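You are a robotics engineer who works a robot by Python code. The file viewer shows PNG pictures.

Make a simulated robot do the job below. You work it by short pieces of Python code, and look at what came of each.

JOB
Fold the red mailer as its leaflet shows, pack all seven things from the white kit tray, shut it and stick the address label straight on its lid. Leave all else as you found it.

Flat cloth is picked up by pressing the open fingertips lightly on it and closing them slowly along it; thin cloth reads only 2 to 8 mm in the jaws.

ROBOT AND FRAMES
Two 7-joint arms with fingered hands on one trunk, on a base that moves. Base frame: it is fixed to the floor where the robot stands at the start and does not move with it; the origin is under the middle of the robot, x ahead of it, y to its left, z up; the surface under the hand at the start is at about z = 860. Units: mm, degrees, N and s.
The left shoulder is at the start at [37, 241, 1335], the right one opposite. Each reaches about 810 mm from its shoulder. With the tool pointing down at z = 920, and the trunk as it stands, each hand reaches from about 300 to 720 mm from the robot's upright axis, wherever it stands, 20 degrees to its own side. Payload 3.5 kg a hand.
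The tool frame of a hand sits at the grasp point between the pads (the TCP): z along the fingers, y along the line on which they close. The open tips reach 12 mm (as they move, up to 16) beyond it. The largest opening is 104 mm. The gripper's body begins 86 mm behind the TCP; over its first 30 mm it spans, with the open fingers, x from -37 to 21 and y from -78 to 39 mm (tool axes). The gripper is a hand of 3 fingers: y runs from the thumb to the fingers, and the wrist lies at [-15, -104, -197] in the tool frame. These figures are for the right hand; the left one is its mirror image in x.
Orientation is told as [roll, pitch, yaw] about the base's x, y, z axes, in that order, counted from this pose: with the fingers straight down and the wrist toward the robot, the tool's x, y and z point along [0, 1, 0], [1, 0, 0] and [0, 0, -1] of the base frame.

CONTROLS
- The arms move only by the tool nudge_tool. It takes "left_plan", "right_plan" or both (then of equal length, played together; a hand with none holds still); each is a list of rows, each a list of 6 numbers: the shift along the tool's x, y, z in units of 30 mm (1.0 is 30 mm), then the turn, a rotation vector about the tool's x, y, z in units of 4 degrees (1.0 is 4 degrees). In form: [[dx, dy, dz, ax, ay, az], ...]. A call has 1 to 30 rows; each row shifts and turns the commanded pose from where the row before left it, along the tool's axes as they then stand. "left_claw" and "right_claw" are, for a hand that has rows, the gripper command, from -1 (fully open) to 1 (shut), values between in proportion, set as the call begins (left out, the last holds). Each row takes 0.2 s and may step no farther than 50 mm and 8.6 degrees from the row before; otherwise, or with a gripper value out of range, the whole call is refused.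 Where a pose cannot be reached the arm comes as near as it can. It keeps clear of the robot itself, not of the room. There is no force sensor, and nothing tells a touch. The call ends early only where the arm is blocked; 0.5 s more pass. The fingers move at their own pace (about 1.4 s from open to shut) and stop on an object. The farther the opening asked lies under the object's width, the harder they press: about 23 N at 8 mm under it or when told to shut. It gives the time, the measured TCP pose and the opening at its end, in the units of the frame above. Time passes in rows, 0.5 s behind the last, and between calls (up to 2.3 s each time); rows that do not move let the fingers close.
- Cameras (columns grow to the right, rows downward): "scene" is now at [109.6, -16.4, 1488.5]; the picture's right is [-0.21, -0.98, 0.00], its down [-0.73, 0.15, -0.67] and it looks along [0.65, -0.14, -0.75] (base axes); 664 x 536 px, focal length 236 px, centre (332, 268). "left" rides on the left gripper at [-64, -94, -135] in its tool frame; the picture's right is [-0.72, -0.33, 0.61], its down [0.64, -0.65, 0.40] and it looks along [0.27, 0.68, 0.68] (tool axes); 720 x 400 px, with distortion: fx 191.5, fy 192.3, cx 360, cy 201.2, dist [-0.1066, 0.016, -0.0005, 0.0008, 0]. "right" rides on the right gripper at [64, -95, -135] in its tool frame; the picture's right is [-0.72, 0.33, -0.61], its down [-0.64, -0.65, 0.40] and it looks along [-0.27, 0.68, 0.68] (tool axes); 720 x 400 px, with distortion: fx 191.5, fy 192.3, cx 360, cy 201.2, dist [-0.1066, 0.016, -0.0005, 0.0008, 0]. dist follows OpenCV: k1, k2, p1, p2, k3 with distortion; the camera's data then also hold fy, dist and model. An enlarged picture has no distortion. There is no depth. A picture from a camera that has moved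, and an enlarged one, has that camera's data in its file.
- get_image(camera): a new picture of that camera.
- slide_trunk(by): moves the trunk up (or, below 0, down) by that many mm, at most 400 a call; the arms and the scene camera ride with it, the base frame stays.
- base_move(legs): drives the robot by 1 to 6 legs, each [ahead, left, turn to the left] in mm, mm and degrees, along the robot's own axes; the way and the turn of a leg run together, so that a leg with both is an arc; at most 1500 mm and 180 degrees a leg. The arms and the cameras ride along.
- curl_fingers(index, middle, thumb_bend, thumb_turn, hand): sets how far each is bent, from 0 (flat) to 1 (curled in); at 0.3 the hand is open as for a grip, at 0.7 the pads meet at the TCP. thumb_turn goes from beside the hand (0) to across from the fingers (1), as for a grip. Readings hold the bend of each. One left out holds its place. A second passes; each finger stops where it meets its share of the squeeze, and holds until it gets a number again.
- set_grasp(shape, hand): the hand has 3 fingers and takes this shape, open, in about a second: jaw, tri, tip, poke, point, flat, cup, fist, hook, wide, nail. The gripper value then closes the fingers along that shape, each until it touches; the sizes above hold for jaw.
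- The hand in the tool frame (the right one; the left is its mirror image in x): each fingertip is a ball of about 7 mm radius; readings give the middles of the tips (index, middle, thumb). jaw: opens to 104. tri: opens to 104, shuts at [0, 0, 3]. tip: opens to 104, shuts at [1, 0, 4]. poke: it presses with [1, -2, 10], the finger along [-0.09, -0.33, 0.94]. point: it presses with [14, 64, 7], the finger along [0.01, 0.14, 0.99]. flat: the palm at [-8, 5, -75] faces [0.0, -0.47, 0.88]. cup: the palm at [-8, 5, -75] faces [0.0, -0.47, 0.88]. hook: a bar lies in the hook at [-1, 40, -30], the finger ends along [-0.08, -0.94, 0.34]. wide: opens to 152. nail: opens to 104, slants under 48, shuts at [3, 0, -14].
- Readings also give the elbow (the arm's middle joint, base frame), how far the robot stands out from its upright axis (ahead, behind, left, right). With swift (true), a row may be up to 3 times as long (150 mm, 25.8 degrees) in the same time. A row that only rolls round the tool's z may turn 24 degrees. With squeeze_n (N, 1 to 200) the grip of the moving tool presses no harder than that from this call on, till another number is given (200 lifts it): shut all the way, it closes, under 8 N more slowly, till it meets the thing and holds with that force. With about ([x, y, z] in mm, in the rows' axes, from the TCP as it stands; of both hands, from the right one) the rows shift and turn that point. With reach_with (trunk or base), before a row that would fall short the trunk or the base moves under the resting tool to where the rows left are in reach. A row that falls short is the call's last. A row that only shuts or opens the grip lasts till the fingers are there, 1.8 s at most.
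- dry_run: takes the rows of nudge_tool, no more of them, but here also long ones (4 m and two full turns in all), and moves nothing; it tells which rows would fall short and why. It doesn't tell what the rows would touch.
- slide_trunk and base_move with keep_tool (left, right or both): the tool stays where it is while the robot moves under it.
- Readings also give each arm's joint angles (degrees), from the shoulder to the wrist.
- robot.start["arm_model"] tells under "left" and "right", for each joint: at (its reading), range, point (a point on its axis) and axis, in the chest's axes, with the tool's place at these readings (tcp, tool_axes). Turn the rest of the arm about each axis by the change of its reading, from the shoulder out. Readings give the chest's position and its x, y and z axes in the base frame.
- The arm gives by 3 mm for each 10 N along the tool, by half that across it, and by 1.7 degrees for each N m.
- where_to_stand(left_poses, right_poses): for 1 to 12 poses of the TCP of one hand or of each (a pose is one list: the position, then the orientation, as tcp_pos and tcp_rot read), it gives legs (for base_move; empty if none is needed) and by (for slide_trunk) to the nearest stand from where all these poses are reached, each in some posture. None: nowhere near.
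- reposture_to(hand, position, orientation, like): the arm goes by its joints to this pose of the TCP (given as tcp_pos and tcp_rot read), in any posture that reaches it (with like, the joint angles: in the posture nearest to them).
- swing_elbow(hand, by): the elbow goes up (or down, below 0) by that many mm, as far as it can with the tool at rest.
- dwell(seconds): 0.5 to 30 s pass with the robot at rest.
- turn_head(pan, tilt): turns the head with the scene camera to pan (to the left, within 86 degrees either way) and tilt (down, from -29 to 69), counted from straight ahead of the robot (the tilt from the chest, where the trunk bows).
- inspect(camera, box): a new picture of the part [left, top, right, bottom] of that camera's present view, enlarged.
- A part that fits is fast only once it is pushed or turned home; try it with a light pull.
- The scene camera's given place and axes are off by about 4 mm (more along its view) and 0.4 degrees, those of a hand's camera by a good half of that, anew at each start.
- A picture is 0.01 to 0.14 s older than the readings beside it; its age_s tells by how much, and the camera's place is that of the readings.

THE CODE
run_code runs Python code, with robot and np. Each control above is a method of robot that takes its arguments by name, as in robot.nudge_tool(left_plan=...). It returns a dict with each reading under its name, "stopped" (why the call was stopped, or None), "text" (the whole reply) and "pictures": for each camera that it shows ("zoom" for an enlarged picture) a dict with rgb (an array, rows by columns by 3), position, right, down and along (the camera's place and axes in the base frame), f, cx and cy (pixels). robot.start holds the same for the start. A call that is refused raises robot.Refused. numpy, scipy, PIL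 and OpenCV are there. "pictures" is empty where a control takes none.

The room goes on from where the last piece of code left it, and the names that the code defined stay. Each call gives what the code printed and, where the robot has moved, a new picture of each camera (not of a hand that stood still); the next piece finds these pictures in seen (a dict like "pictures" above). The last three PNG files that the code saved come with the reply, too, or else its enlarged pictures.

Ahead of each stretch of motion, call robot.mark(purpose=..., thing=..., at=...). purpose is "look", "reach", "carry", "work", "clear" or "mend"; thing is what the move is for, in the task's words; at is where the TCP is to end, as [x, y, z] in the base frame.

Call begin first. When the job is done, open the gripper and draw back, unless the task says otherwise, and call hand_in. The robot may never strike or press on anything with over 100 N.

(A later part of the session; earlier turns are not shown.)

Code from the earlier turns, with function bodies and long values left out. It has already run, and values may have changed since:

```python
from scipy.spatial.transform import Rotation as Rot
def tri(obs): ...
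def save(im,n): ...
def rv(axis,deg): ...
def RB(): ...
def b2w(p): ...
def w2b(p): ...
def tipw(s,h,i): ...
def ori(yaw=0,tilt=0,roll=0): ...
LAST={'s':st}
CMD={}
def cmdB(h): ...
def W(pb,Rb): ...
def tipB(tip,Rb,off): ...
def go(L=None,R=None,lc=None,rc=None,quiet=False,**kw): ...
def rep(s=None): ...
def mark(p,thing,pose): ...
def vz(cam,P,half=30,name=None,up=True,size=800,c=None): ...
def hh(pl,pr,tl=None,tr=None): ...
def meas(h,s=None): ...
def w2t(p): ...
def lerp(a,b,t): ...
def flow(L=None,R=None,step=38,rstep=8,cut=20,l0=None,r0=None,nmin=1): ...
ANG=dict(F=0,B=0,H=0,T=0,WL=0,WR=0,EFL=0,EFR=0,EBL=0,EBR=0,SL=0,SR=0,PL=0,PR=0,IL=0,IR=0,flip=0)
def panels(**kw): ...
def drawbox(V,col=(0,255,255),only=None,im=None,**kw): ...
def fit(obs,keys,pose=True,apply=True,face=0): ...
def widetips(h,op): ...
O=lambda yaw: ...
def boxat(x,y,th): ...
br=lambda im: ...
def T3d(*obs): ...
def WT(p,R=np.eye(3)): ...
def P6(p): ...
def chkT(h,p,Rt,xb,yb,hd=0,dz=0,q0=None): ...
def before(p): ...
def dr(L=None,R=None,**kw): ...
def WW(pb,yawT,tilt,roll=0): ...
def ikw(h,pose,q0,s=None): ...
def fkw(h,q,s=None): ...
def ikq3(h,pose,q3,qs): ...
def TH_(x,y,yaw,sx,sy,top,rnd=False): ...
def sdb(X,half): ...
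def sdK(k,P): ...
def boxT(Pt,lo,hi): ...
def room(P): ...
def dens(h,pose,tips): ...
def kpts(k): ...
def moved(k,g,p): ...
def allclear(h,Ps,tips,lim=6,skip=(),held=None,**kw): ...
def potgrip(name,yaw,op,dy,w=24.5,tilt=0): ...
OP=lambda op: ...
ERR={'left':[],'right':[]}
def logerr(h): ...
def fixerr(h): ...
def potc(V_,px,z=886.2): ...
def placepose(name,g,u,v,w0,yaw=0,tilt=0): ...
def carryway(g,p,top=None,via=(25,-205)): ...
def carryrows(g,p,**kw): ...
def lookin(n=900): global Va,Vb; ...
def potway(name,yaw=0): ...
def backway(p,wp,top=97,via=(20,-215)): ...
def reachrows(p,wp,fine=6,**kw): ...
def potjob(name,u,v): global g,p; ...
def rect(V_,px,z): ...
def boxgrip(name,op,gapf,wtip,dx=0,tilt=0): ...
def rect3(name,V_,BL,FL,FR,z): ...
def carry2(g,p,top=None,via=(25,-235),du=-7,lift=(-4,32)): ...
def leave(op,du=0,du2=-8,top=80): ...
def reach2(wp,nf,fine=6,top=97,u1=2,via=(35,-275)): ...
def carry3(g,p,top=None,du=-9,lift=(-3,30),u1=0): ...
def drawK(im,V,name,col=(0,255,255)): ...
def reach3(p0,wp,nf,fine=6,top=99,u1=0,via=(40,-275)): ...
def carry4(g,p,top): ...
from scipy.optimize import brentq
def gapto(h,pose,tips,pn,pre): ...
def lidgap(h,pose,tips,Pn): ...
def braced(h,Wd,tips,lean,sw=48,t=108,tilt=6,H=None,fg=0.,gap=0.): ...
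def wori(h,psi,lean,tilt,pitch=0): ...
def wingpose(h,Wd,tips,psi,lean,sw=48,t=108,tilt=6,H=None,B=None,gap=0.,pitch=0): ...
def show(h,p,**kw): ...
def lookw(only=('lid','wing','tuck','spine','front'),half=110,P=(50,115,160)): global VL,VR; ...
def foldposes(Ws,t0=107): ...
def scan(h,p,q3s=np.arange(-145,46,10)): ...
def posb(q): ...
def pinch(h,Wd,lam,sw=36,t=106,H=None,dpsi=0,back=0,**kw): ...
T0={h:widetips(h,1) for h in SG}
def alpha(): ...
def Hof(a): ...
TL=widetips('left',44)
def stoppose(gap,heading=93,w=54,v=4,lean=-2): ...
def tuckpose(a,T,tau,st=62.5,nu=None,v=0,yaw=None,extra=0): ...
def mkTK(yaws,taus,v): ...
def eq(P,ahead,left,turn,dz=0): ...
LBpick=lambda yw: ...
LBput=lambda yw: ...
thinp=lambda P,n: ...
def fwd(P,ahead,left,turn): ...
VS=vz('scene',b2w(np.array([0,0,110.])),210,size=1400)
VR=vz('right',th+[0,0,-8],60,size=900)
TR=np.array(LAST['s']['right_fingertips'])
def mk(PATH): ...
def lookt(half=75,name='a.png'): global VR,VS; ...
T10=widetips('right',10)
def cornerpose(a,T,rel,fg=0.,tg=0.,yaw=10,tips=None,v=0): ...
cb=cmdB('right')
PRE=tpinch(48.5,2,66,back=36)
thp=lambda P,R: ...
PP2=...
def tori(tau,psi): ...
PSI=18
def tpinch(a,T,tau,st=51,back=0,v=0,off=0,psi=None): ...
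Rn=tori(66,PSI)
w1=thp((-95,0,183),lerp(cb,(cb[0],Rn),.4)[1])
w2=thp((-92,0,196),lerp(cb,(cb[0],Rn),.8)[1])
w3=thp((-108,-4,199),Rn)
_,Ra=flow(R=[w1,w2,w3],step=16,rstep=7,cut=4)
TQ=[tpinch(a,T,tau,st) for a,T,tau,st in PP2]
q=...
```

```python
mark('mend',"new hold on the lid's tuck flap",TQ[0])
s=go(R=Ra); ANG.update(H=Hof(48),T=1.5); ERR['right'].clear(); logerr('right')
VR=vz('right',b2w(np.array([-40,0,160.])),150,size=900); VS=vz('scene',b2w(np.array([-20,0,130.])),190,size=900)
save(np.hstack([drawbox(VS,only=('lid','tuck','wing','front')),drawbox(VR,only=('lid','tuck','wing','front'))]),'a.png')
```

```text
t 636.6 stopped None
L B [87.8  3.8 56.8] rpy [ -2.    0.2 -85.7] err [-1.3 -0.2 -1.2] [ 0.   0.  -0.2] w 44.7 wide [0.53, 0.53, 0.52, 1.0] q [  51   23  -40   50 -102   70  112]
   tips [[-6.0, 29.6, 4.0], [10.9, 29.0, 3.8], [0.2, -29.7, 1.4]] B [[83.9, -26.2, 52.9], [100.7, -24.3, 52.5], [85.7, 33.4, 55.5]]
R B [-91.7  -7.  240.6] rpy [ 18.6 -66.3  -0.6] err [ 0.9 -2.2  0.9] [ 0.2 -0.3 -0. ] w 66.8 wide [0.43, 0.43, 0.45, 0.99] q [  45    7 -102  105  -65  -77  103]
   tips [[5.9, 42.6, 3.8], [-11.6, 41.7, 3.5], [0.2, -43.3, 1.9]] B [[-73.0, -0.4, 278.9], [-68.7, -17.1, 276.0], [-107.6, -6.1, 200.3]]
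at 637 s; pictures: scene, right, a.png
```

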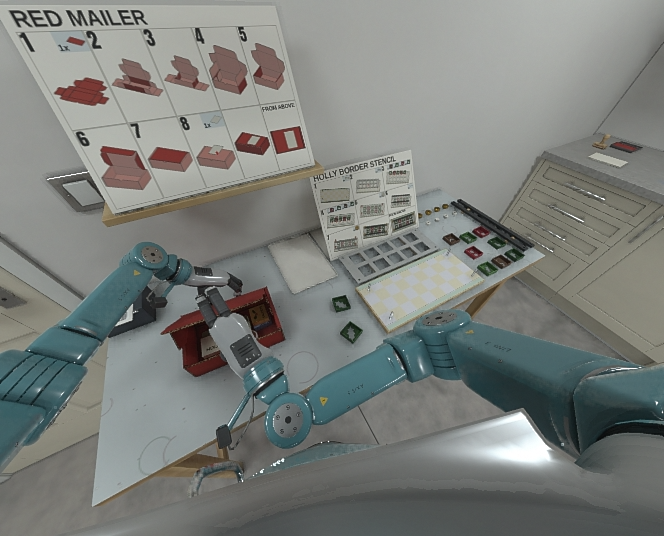

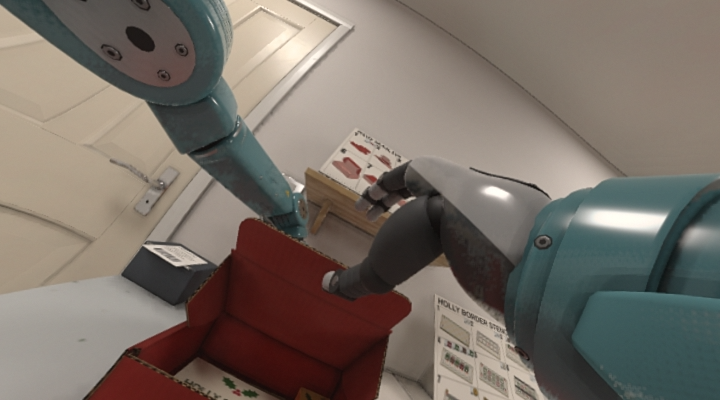

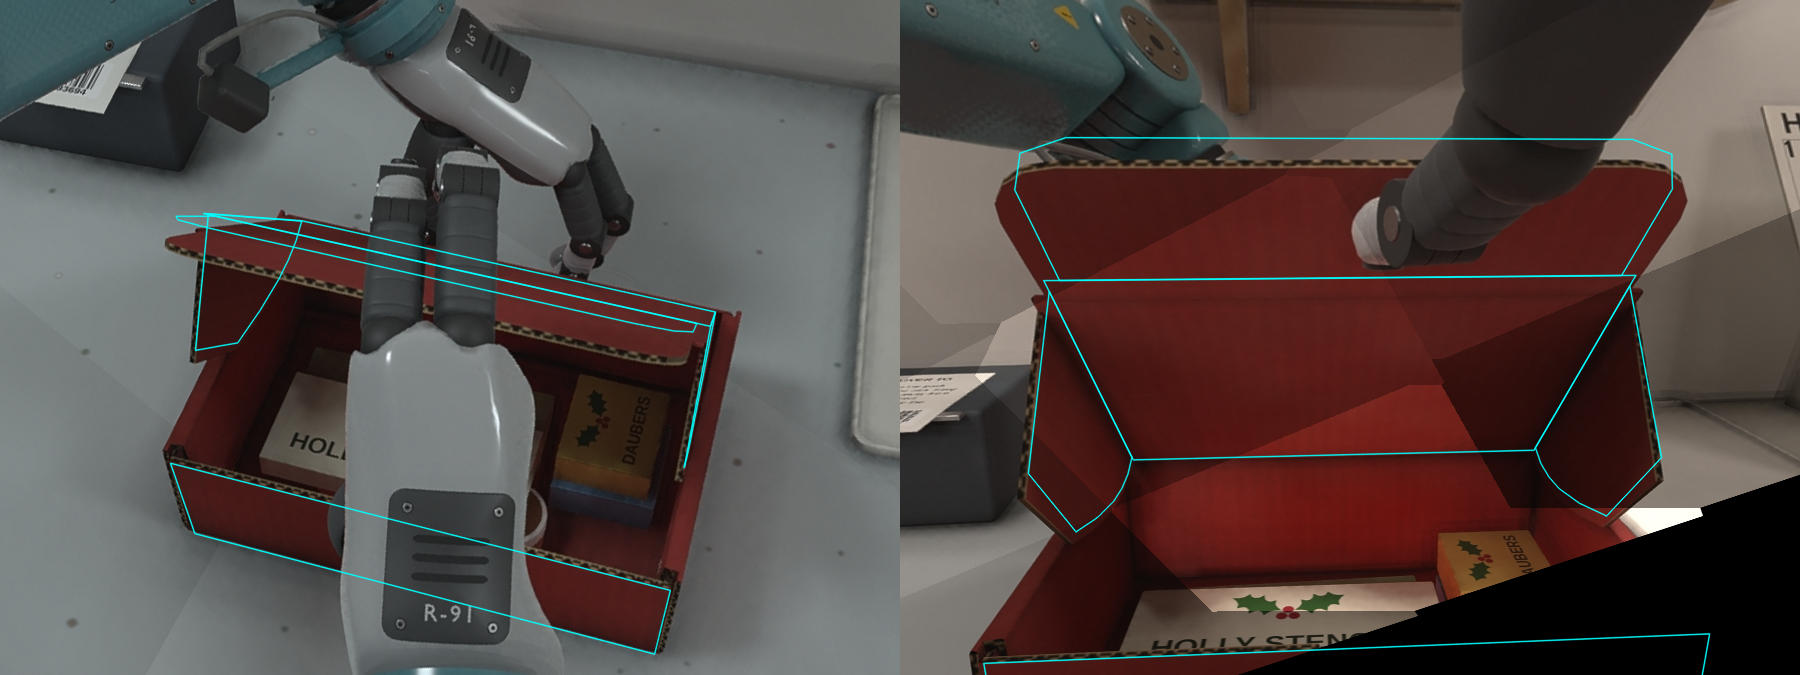

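```python
obs=[(VS,'lid',(144,104.6),(196,231)),(VR,'lid',(144,104.6),(133,297)),(VR,'lid',(144,-104.6),(742,291)),(VR,'wingL',(59.5,117.5),(121,495)),(VR,'wingR',(59.5,117.5),(762,478)),(VS,'wingL',(59.5,117.5),(193,362)),(VS,'wingR',(59.5,117.5),(681,481)),
(VR,'tuck',(62.5,79),(150,162)),(VR,'tuck',(62.5,-79),(745,163)),(VR,'tuck',(43,99.3),(97,207)),(VR,'tuck',(43,-99.3),(786,202)),
(VS,'front',(68.7,112.7),(171,460)),(VS,'front',(68.7,-112.7),(671,585)),(VS,'outerL',(71,75.3),(283,213)),(VS,'outerR',(71,75.3),(739,313))]
fit(obs,['B','H','T','WL','WR']); print(alpha())
print(w2b(tri([(VR,450,162),(VS,455,312)])[0]))
save(np.hstack([drawbox(VS,only=('lid','tuck','wing','front')),drawbox(VR,only=('lid','tuck','wing','front'))]),'a.png')
print(gapto('left',meas('left'),np.array(s['left_fingertips']),panels()['back'],('thumb',)),gapto('left',meas('left'),np.array(s['left_fingertips']),panels()['back'],('index',)))
```

```text
shift [ 1.   0.4 -0. ] {'B': 92.2, 'H': 42.2, 'T': 2.1, 'WL': 88.6, 'WR': 87.9} res [0.4 1.  0.6 0.5 0.9 1.3 1.  1.  0.6 1.7 2.1 0.5 1.3 1.2 1.1]
45.604732237926754
[-69.3  -7.6 214. ]
(2.1853382165357953, np.str_('thumbtip')) (2.3042540177149933, np.str_('indextip'))
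at 637 s; pictures: a.png
```

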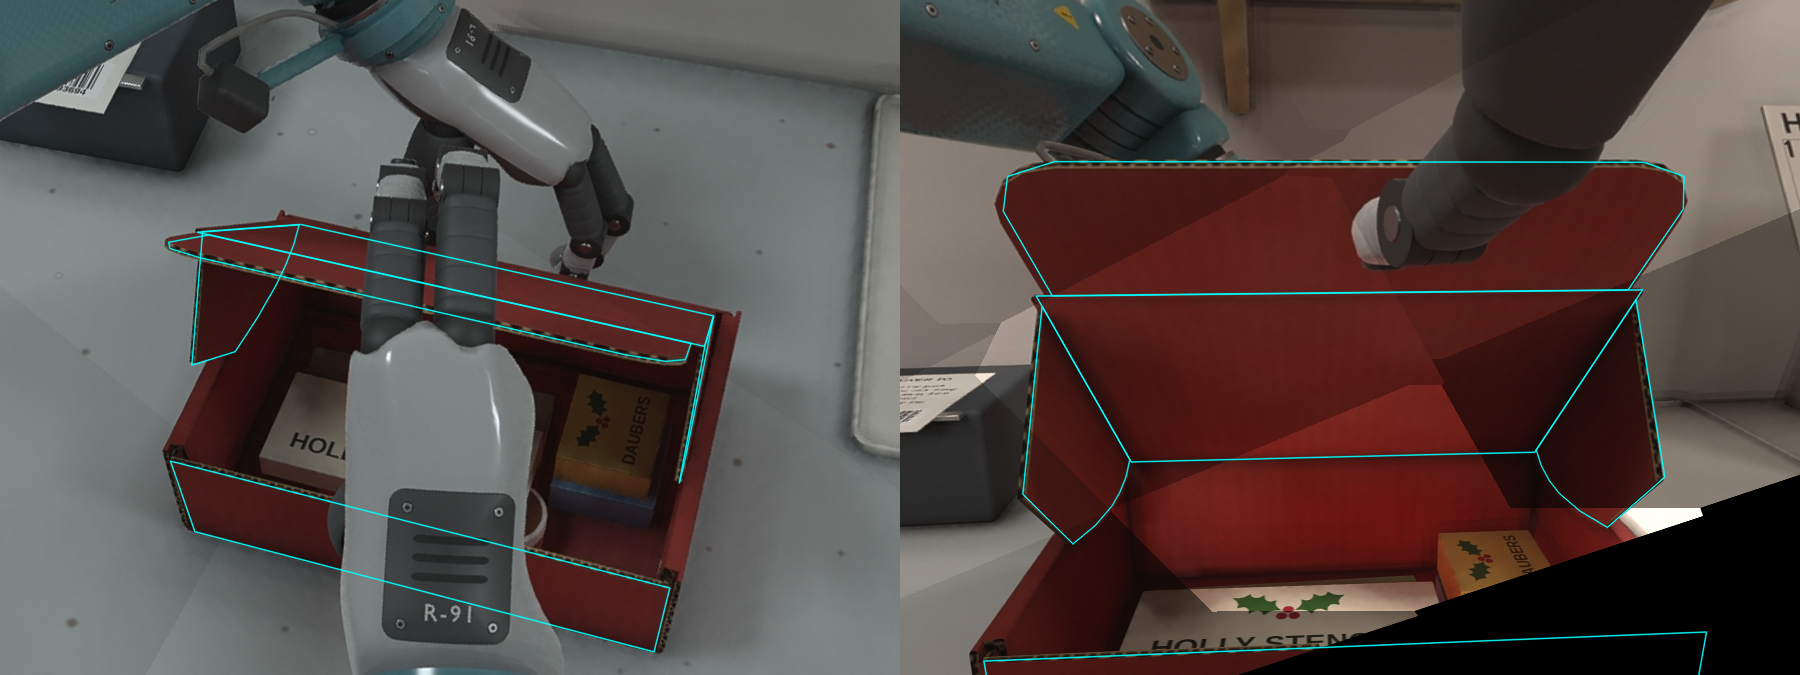

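```python
print(fixerr('right')); A0=alpha()
P0=tpinch(A0,2.1,70,51); _,Ra=flow(R=[tpinch(A0,2.1,69,51,back=14,off=1),P0],step=14,cut=6)
print(len(Ra),allclear('right',Ra,widetips('right',40),lim=15))
s=go(R=Ra,rc=OP(40),quiet=True); logerr('right')
s=go(R=[P0],rc=1); logerr('right')
VR=vz('right',meas('right')[0],45,size=900); VS=vz('scene',meas('right')[0],90,size=900)
save(np.hstack([drawbox(VS,only=('lid','tuck')),drawbox(VR,only=('lid','tuck'))]),'a.png')
```

```text
[ 0.5 -2.3  0.9]
3 {'tuck:thumbtip': (14.6, 0)}
t 639.8 stopped None
L B [86.7  3.4 56.8] rpy [ -2.    0.2 -85.6] err [-1.3 -0.2 -1.2] [ 0.   0.  -0.1] w 44.7 wide [0.53, 0.53, 0.52, 1.0] q [  51   23  -40   50 -102   70  112]
   tips [[-6.0, 29.6, 4.0], [10.9, 29.0, 3.8], [0.2, -29.7, 1.4]] B [[82.9, -26.6, 52.9], [99.7, -24.7, 52.5], [84.6, 33.0, 55.5]]
R B [-69.4  -0.7 208.6] rpy [ 17.5 -70.2   0.6] err [ 0.4  0.4 -1. ] [-0.2 -0.2  0.2] w 0.2 wide [0.7, 0.7, 0.69, 1.0] q [  45    4 -104   92  -71  -75  113]
   tips [[6.4, 6.6, 3.8], [-11.4, 5.2, 4.3], [-0.1, -7.4, 3.0]] B [[-65.7, 6.6, 214.2], [-60.5, -10.1, 210.9], [-69.2, 0.1, 200.7]]
at 640 s; pictures: scene, right, a.png
```

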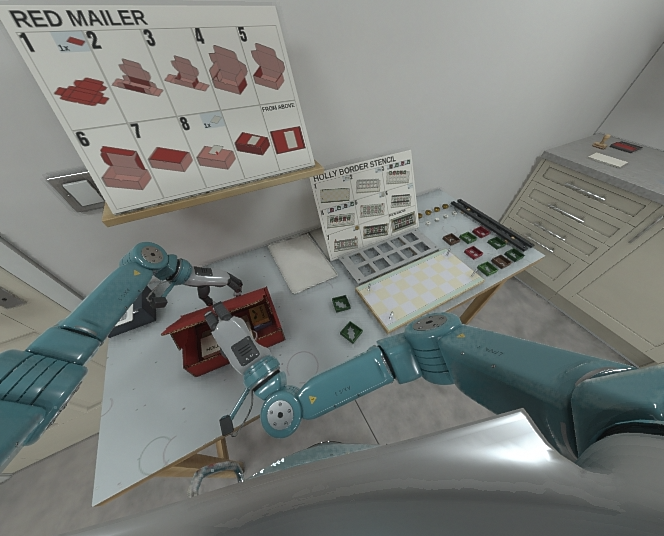

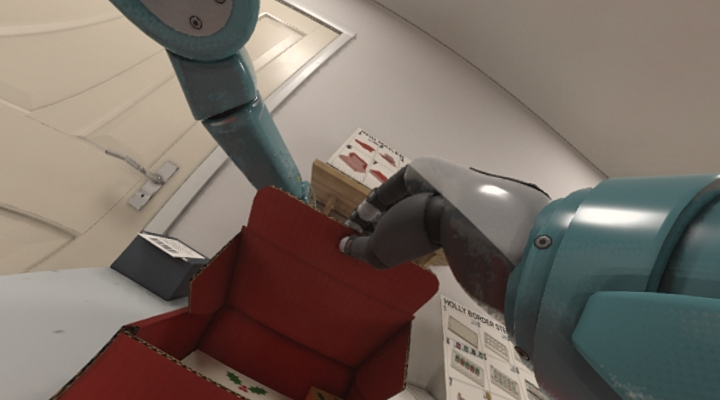

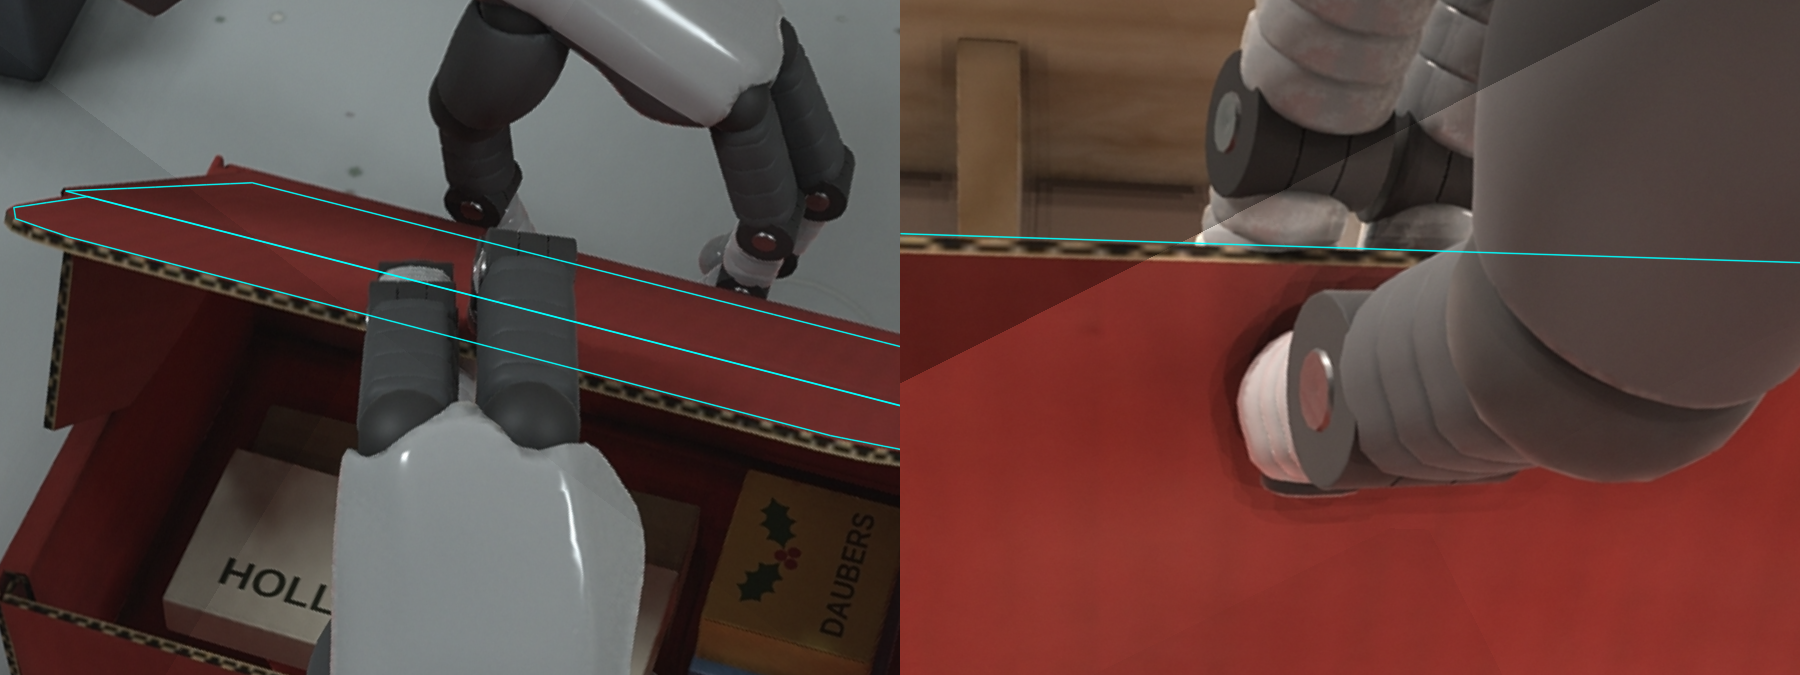

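```python
def tp2(a,T,tau,st,push):
    p=tpinch(a,T,tau,st); Hh=panels(H=Hof(a))['lid'][0][0]; r=w2b(p[0])-Hh; r[1]=0; r/=np.linalg.norm(r); return (p[0]-RB()@r*push,p[1])
PP2=[(43,7,78,51,0.8),(41.5,13,85,51,2),(40.5,20,90,51,3),(40,28,90,51,4),(40,37,88,51,4)]
TQ=[tp2(*x) for x in PP2]; print(dr(R=TQ),[w2b(p[0]).round(0).tolist() for p in TQ],allclear('right',TQ,T0['right'],lim=25,skip=('tuck',)))
mark('work',"fold the lid's tuck flap",tpinch(37,98,68,63))
s=go(R=TQ); ANG.update(H=Hof(40),T=37)
def lookt(half=140):
    global VR,VS
    VR=vz('right',b2w(np.array([-50,5,135.])),half,size=900); VS=vz('scene',b2w(np.array([-30,0,110.])),180,size=900)
    save(np.hstack([drawbox(VS,only=('lid','tuck','wing','front')),drawbox(VR,only=('lid','tuck','wing','front'))]),'a.png')
lookt()
```

```text
every row is in reach [[-78.0, -1.0, 199.0], [-83.0, -1.0, 189.0], [-87.0, -1.0, 180.0], [-89.0, -1.0, 171.0], [-90.0, -1.0, 164.0]] {'table:wrist': (11.5, 3)}
t 641.4 stopped None
L B [88.7  4.1 57. ] rpy [ -1.8   0.1 -85.3] err [ 0.7  0.5 -1. ] [-0.  -0.2  0.2] w 42.9 wide [0.52, 0.53, 0.54, 1.0] q [  51   23  -40   49 -102   70  112]
   tips [[-5.1, 29.9, 4.4], [10.9, 29.0, 3.8], [0.7, -31.0, 2.6]] B [[86.0, -26.1, 52.7], [101.9, -23.9, 52.8], [86.8, 35.0, 54.4]]
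R B [-95.4   2.8 165.1] rpy [ 28.9 -88.4 -10.6] err [-5.4  3.9  1.3] [ 0.3 -0.4  0.3] w 0.0 wide [0.7, 0.7, 0.69, 1.0] q [  35   -3 -106   63 -100  -84  132]
   tips [[5.7, 7.8, 3.8], [-13.6, 5.8, 4.2], [0.6, -4.5, 1.4]] B [[-93.4, 9.4, 172.9], [-87.0, -8.8, 170.6], [-94.4, 3.9, 160.6]]
at 641 s; pictures: scene, right, a.png
```

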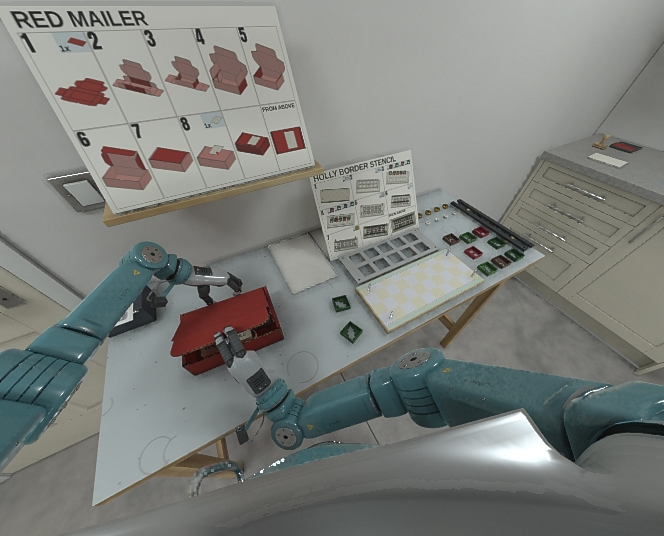

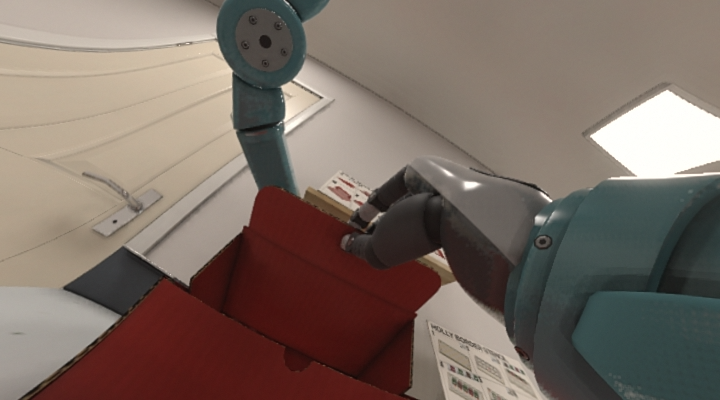

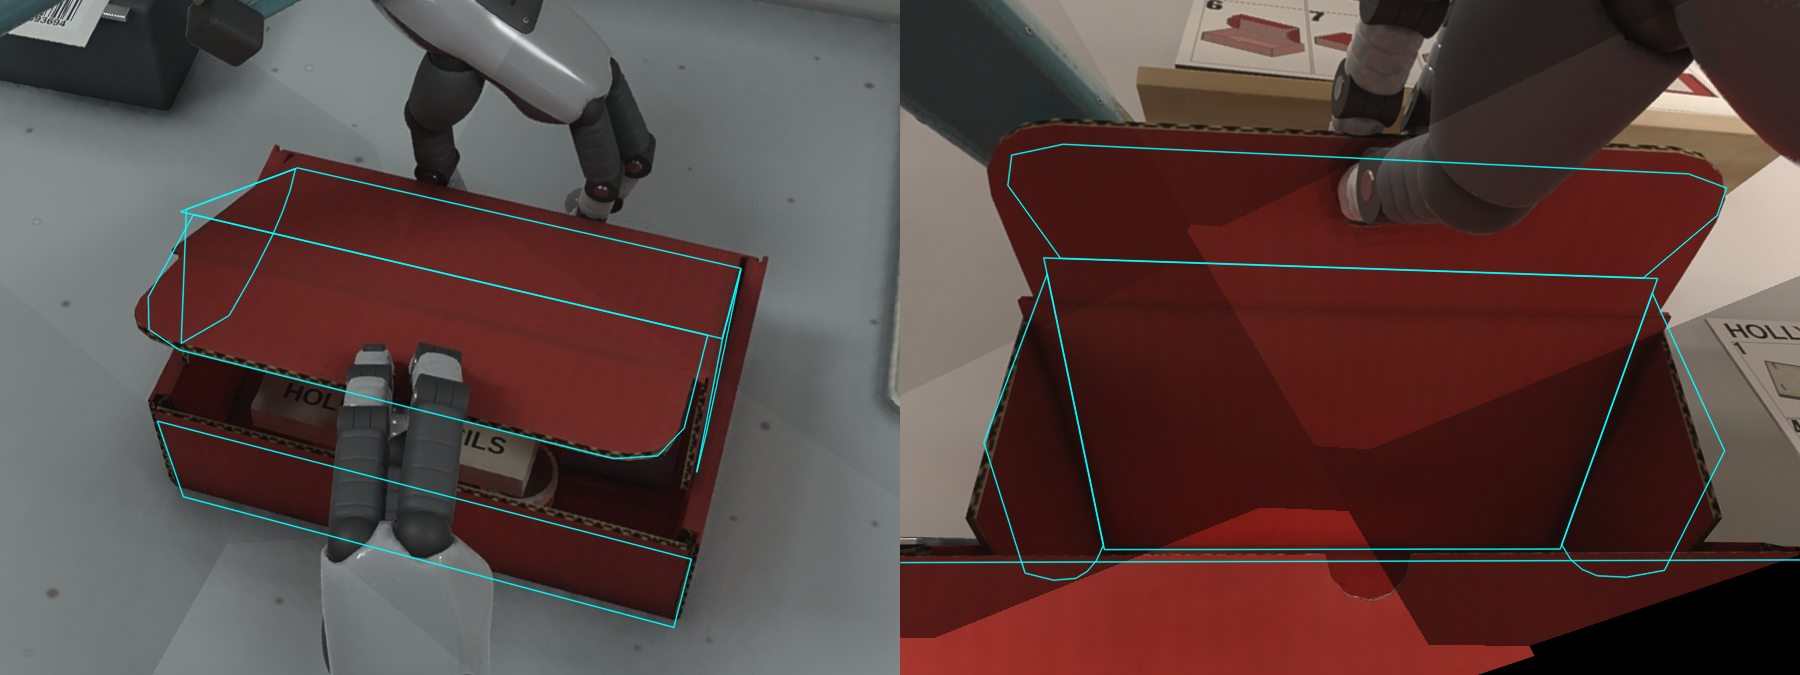

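```python
ANG.update(H=Hof(31),T=14)
obs=[(VS,'lid',(144,104.6),(174,253)),(VR,'lid',(144,104.6),(120,299)),(VR,'lid',(144,-104.6),(769,316)),(VR,'wingL',(59.5,117.5),(68,519)),(VR,'wingR',(59.5,117.5),(820,520)),(VS,'wingR',(59.5,117.5),(684,488)),
(VR,'tuck',(62.5,79),(150,123)),(VR,'tuck',(62.5,-79),(785,153)),(VS,'tuck',(62.5,79),(177,350)),(VS,'tuck',(62.5,-79),(612,458)),
(VS,'front',(68.7,112.7),(157,407)),(VS,'front',(68.7,-112.7),(690,549)),(VS,'outerL',(71,75.3),(277,147)),(VS,'outerR',(71,75.3),(765,259)),(VR,'front',(62,0),(471,599))]
fit(obs,['B','H','T']); print(alpha())
save(np.hstack([drawbox(VS,only=('lid','tuck','wing','front')),drawbox(VR,only=('lid','tuck','wing','front'))]),'a.png')
def intuck(h='right'):
    (o,d,ax,n),_=panels()['tuck']; return [(round(float((w2b(tipw(LAST['s'],h,i))-o)@d),1),round(float(-(w2b(tipw(LAST['s'],h,i))-o)@n),1)) for i in range(3)]
print(intuck()); rep()
```

```text
shift [ 4.   1.8 -0. ] {'B': 91.0, 'H': 57.6, 'T': 8.5} res [0.2 0.5 0.9 0.7 1.2 1.5 0.8 0.9 2.5 1.6 2.  0.7 0.4 1.5 2.4]
31.383665641966786
[(53.9, 7.0), (47.1, 7.4), (50.1, -4.7)]
t 641.4 stopped None
L B [84.7  2.3 57. ] rpy [ -1.8   0.1 -85.3] err [ 0.7  0.5 -1. ] [-0.  -0.2  0.2] w 42.9 wide [0.52, 0.53, 0.54, 1.0] q [  51   23  -40   49 -102   70  112]
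   tips [[-5.1, 29.9, 4.4], [10.9, 29.0, 3.8], [0.7, -31.0, 2.6]] B [[82.0, -28.0, 52.7], [97.9, -25.8, 52.8], [82.8, 33.2, 54.4]]
R B [-99.4   1.  165.1] rpy [ 28.9 -88.4 -10.6] err [-5.4  3.9  1.3] [ 0.3 -0.4  0.3] w 0.0 wide [0.7, 0.7, 0.69, 1.0] q [  35   -3 -106   63 -100  -84  132]
   tips [[5.7, 7.8, 3.8], [-13.6, 5.8, 4.2], [0.6, -4.5, 1.4]] B [[-97.4, 7.6, 172.9], [-91.0, -10.6, 170.6], [-98.4, 2.0, 160.6]]
at 641 s; pictures: a.png
```

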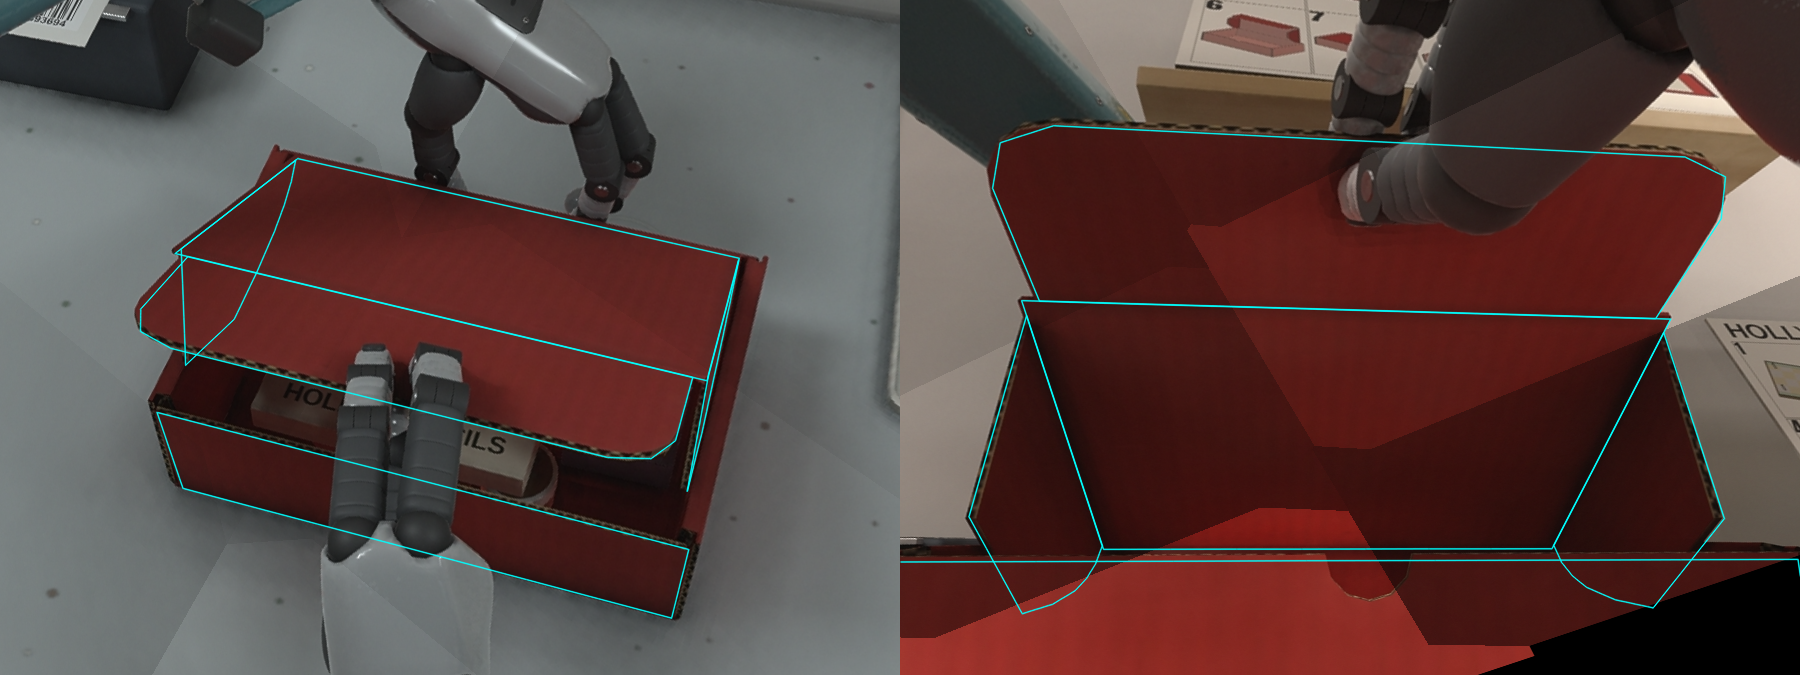

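```python
s=robot.dwell(seconds=2.5); LAST['s']=s; rep(s); lookt()
```

```text
t 643.9 stopped None
L B [85.3  2.  56.8] rpy [ -1.8   0.1 -85.3] err [ 1.2  0.3 -1.2] [-0.  -0.2  0.2] w 43.8 wide [0.53, 0.53, 0.53, 1.0] q [  51   23  -40   49 -102   70  112]
   tips [[-6.8, 29.4, 4.2], [10.9, 29.0, 3.8], [0.1, -29.5, 3.3]] B [[80.8, -27.8, 52.8], [98.4, -26.0, 52.6], [82.8, 31.4, 53.5]]
R B [-99.1   0.2 165.3] rpy [ 29.9 -88.4 -11.7] err [-5.   3.2  1.5] [ 0.3 -0.4  0.2] w 0.0 wide [0.7, 0.7, 0.69, 1.0] q [  35   -3 -106   63 -100  -84  132]
   tips [[5.7, 7.8, 3.8], [-11.1, 4.7, 5.0], [1.5, -6.0, 1.8]] B [[-97.0, 6.8, 173.1], [-90.7, -8.8, 169.7], [-98.0, 2.3, 159.3]]
at 644 s; pictures: scene, a.png
```

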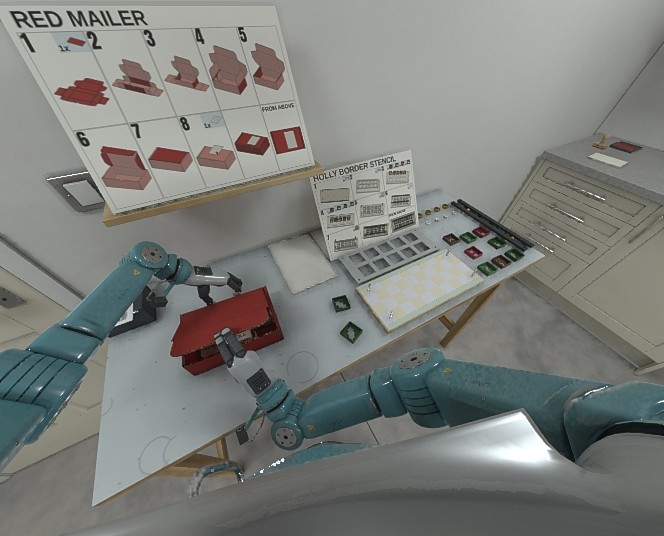

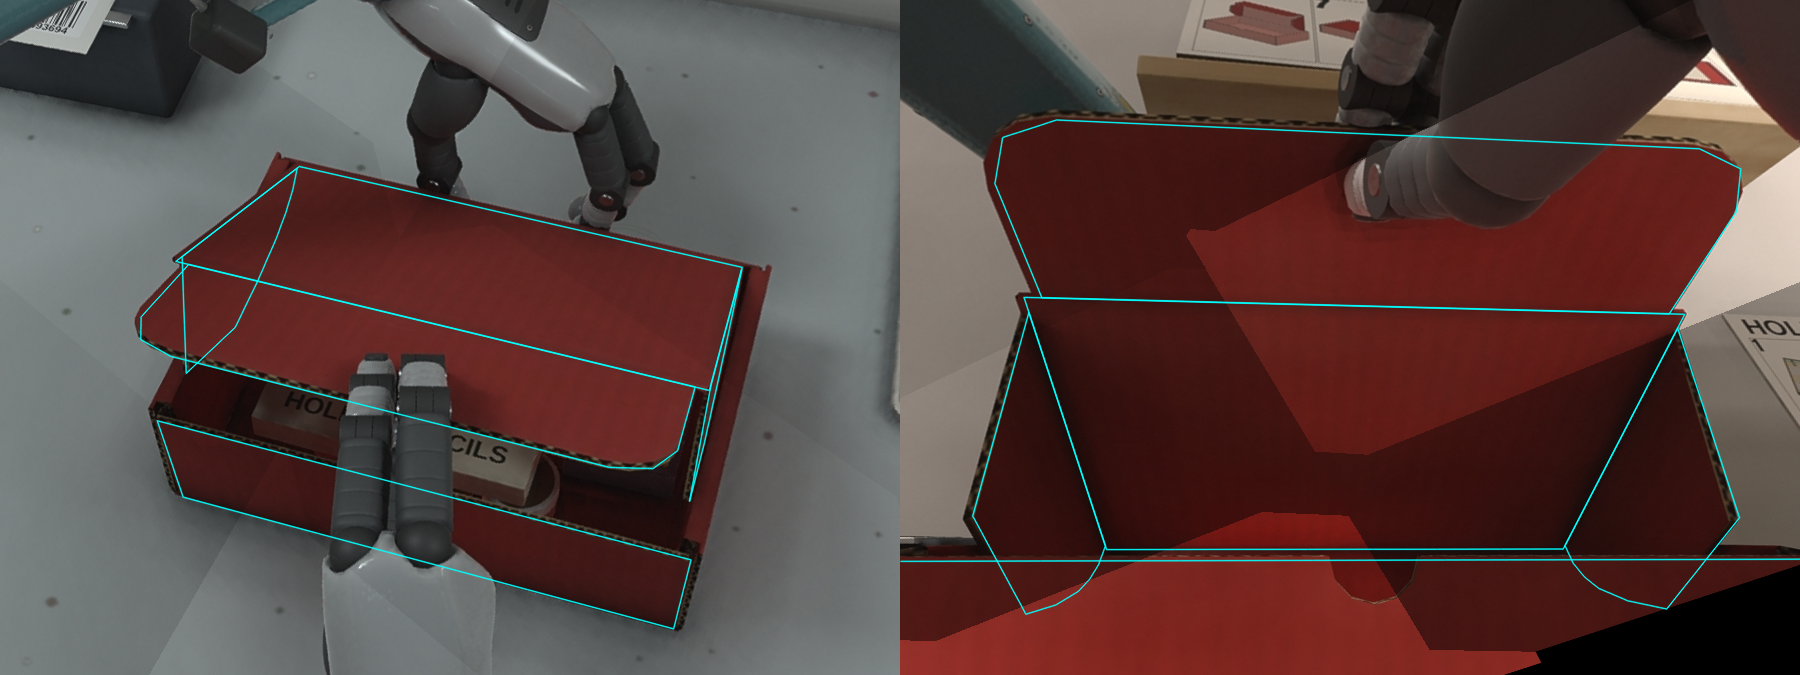

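```python
E=CMD['right'][0]-tpinch(alpha(),ANG['T'],88,50.3)[0]; print(E@RB())
def tp3(a,T,tau,st,push):
    p=tp2(a,T,tau,st,push); return (p[0]+E,p[1])
TQ=[tp3(31.4,15,91,50.3,2),tp3(31.4,22,94,50.3,3.5)]
print(dr(R=TQ),[w2b(p[0]).round(0).tolist() for p in TQ],w2t(TQ[-1][0]+TQ[-1][1]@[-15,-104,-197]).round(0),w2t(TQ[-1][0]+TQ[-1][1]@[66,-101,-141]).round(0))
s=go(R=TQ); ANG.update(T=22); lookt()
```

```text
[ 6.  -1.8 -1.3]
every row is in reach [[-94.0, -3.0, 157.0], [-94.0, -3.0, 151.0]] [-46. -92.  34.] [-14.   1.  39.]
t 644.7 stopped None
L B [85.7  0.5 57.8] rpy [ -1.7   0.1 -85.2] err [ 1.7 -1.2 -0.2] [-0.  -0.3  0.3] w 44.6 wide [0.53, 0.53, 0.51, 1.0] q [  51   22  -40   49 -102   69  112]
   tips [[-6.8, 29.4, 4.2], [10.9, 29.0, 3.8], [0.6, -30.0, 2.6]] B [[81.3, -29.4, 53.8], [98.9, -27.5, 53.6], [83.7, 30.4, 55.2]]
R B [-102.1    0.9  153.5] rpy [-165.8  -85.1 -175.7] err [-8.   3.8  2.8] [ 0.3 -0.9  0.6] w 0.0 wide [0.7, 0.7, 0.7, 1.0] q [  32   -8 -105   48 -107  -90  140]
   tips [[5.7, 7.8, 3.8], [-14.3, 5.0, 5.3], [0.0, -5.0, 1.7]] B [[-101.0, 7.4, 161.5], [-93.0, -11.0, 159.2], [-100.1, 1.4, 148.7]]
at 645 s; pictures: scene, right, a.png
```

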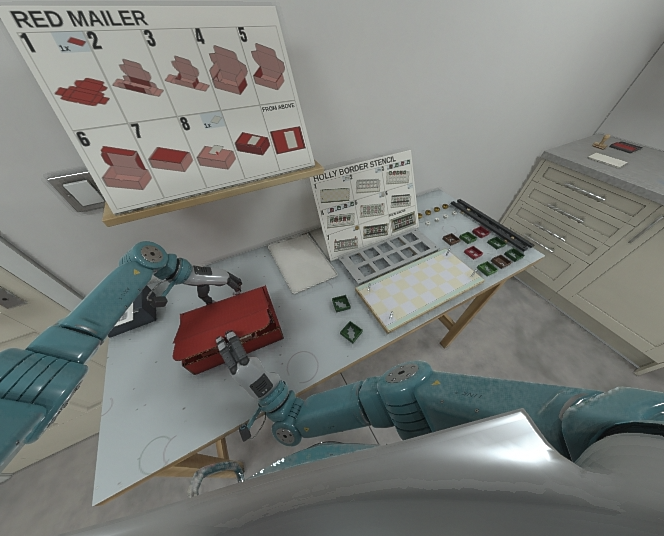

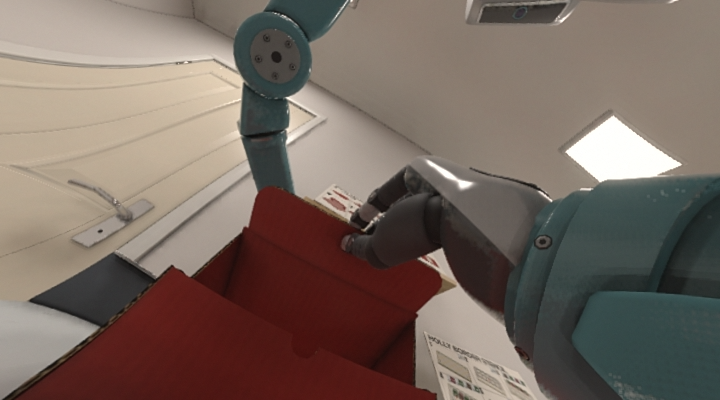

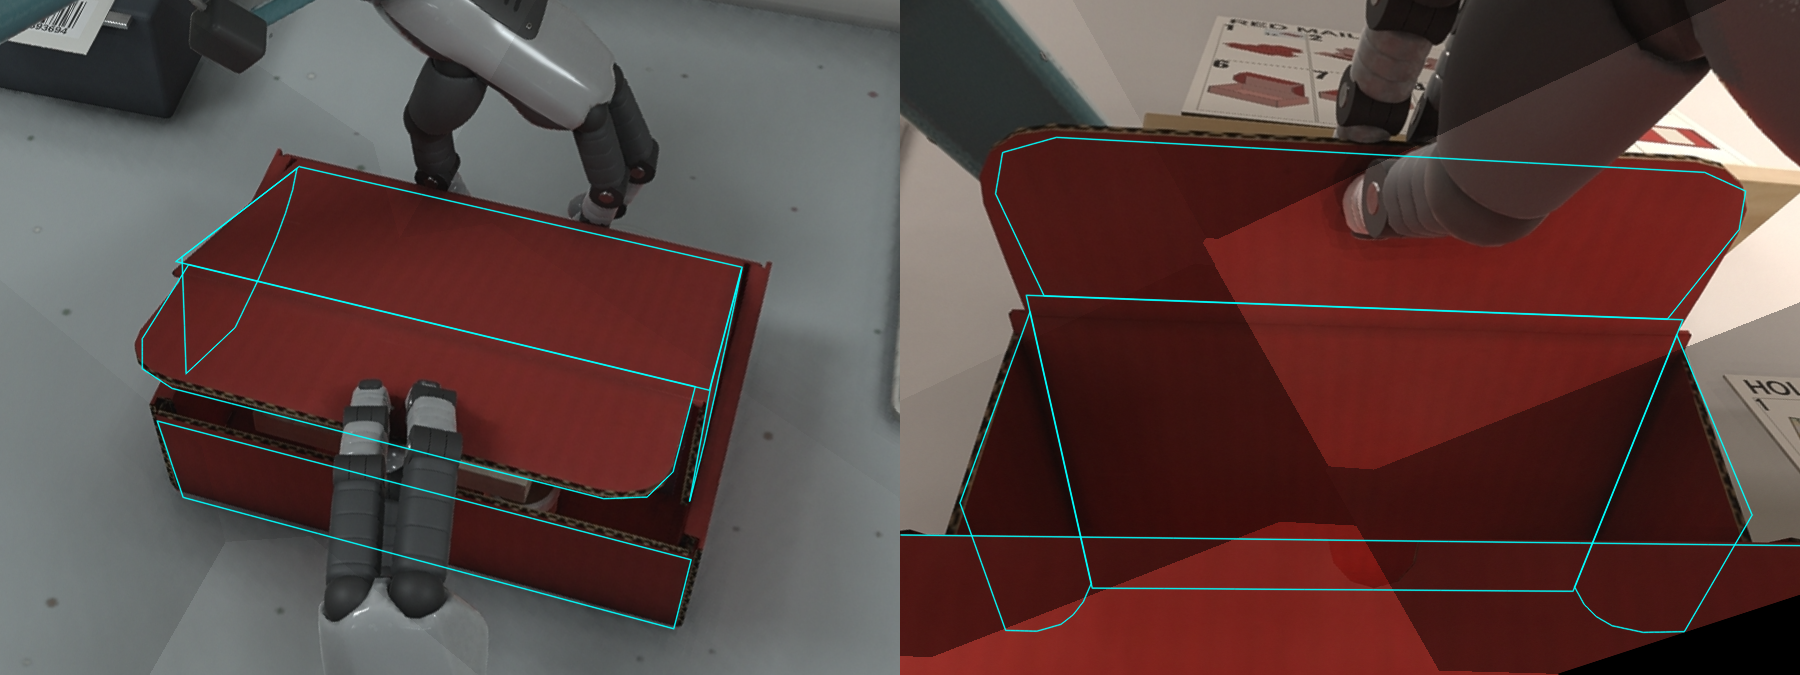

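```python
ANG.update(H=Hof(28.5),T=12)
obs=[(VS,'lid',(144,104.6),(175,273)),(VR,'lid',(144,104.6),(111,314)),(VR,'lid',(144,-104.6),(789,333)),(VS,'wingR',(59.5,117.5),(685,503)),
(VR,'tuck',(62.5,79),(140,128)),(VR,'tuck',(62.5,-79),(800,163)),(VS,'tuck',(62.5,79),(176,379)),(VS,'tuck',(62.5,-79),(608,491)),
(VS,'front',(68.7,112.7),(159,414)),(VS,'front',(68.7,-112.7),(693,557)),(VS,'outerL',(71,75.3),(279,151)),(VS,'outerR',(71,75.3),(769,264)),(VR,'front',(62,0),(474,586))]
fit(obs,['B','H','T']); print(alpha(),intuck())
save(np.hstack([drawbox(VS,only=('lid','tuck','wing','front')),drawbox(VR,only=('lid','tuck','wing','front'))]),'a.png')
V1=vz('right',meas('right')[0],35,size=900); V2=vz('left',b2w(np.array([-40,90,130.])),110,size=900)
save(np.hstack([drawbox(V2,only=('lid','tuck','wing')),drawbox(V1,only=('tuck',))]),'b.png')
```

```text
shift [ 1.9  0.3 -0.2] {'B': 90.5, 'H': 61.2, 'T': 9.9} res [0.3 2.2 0.8 1.2 3.7 0.7 2.1 1.9 0.9 1.3 0.5 0.8 3.4]
28.367394162520682 [(54.0, 5.8), (45.6, 6.2), (49.0, -6.1)]
at 645 s; pictures: a.png, b.png
```

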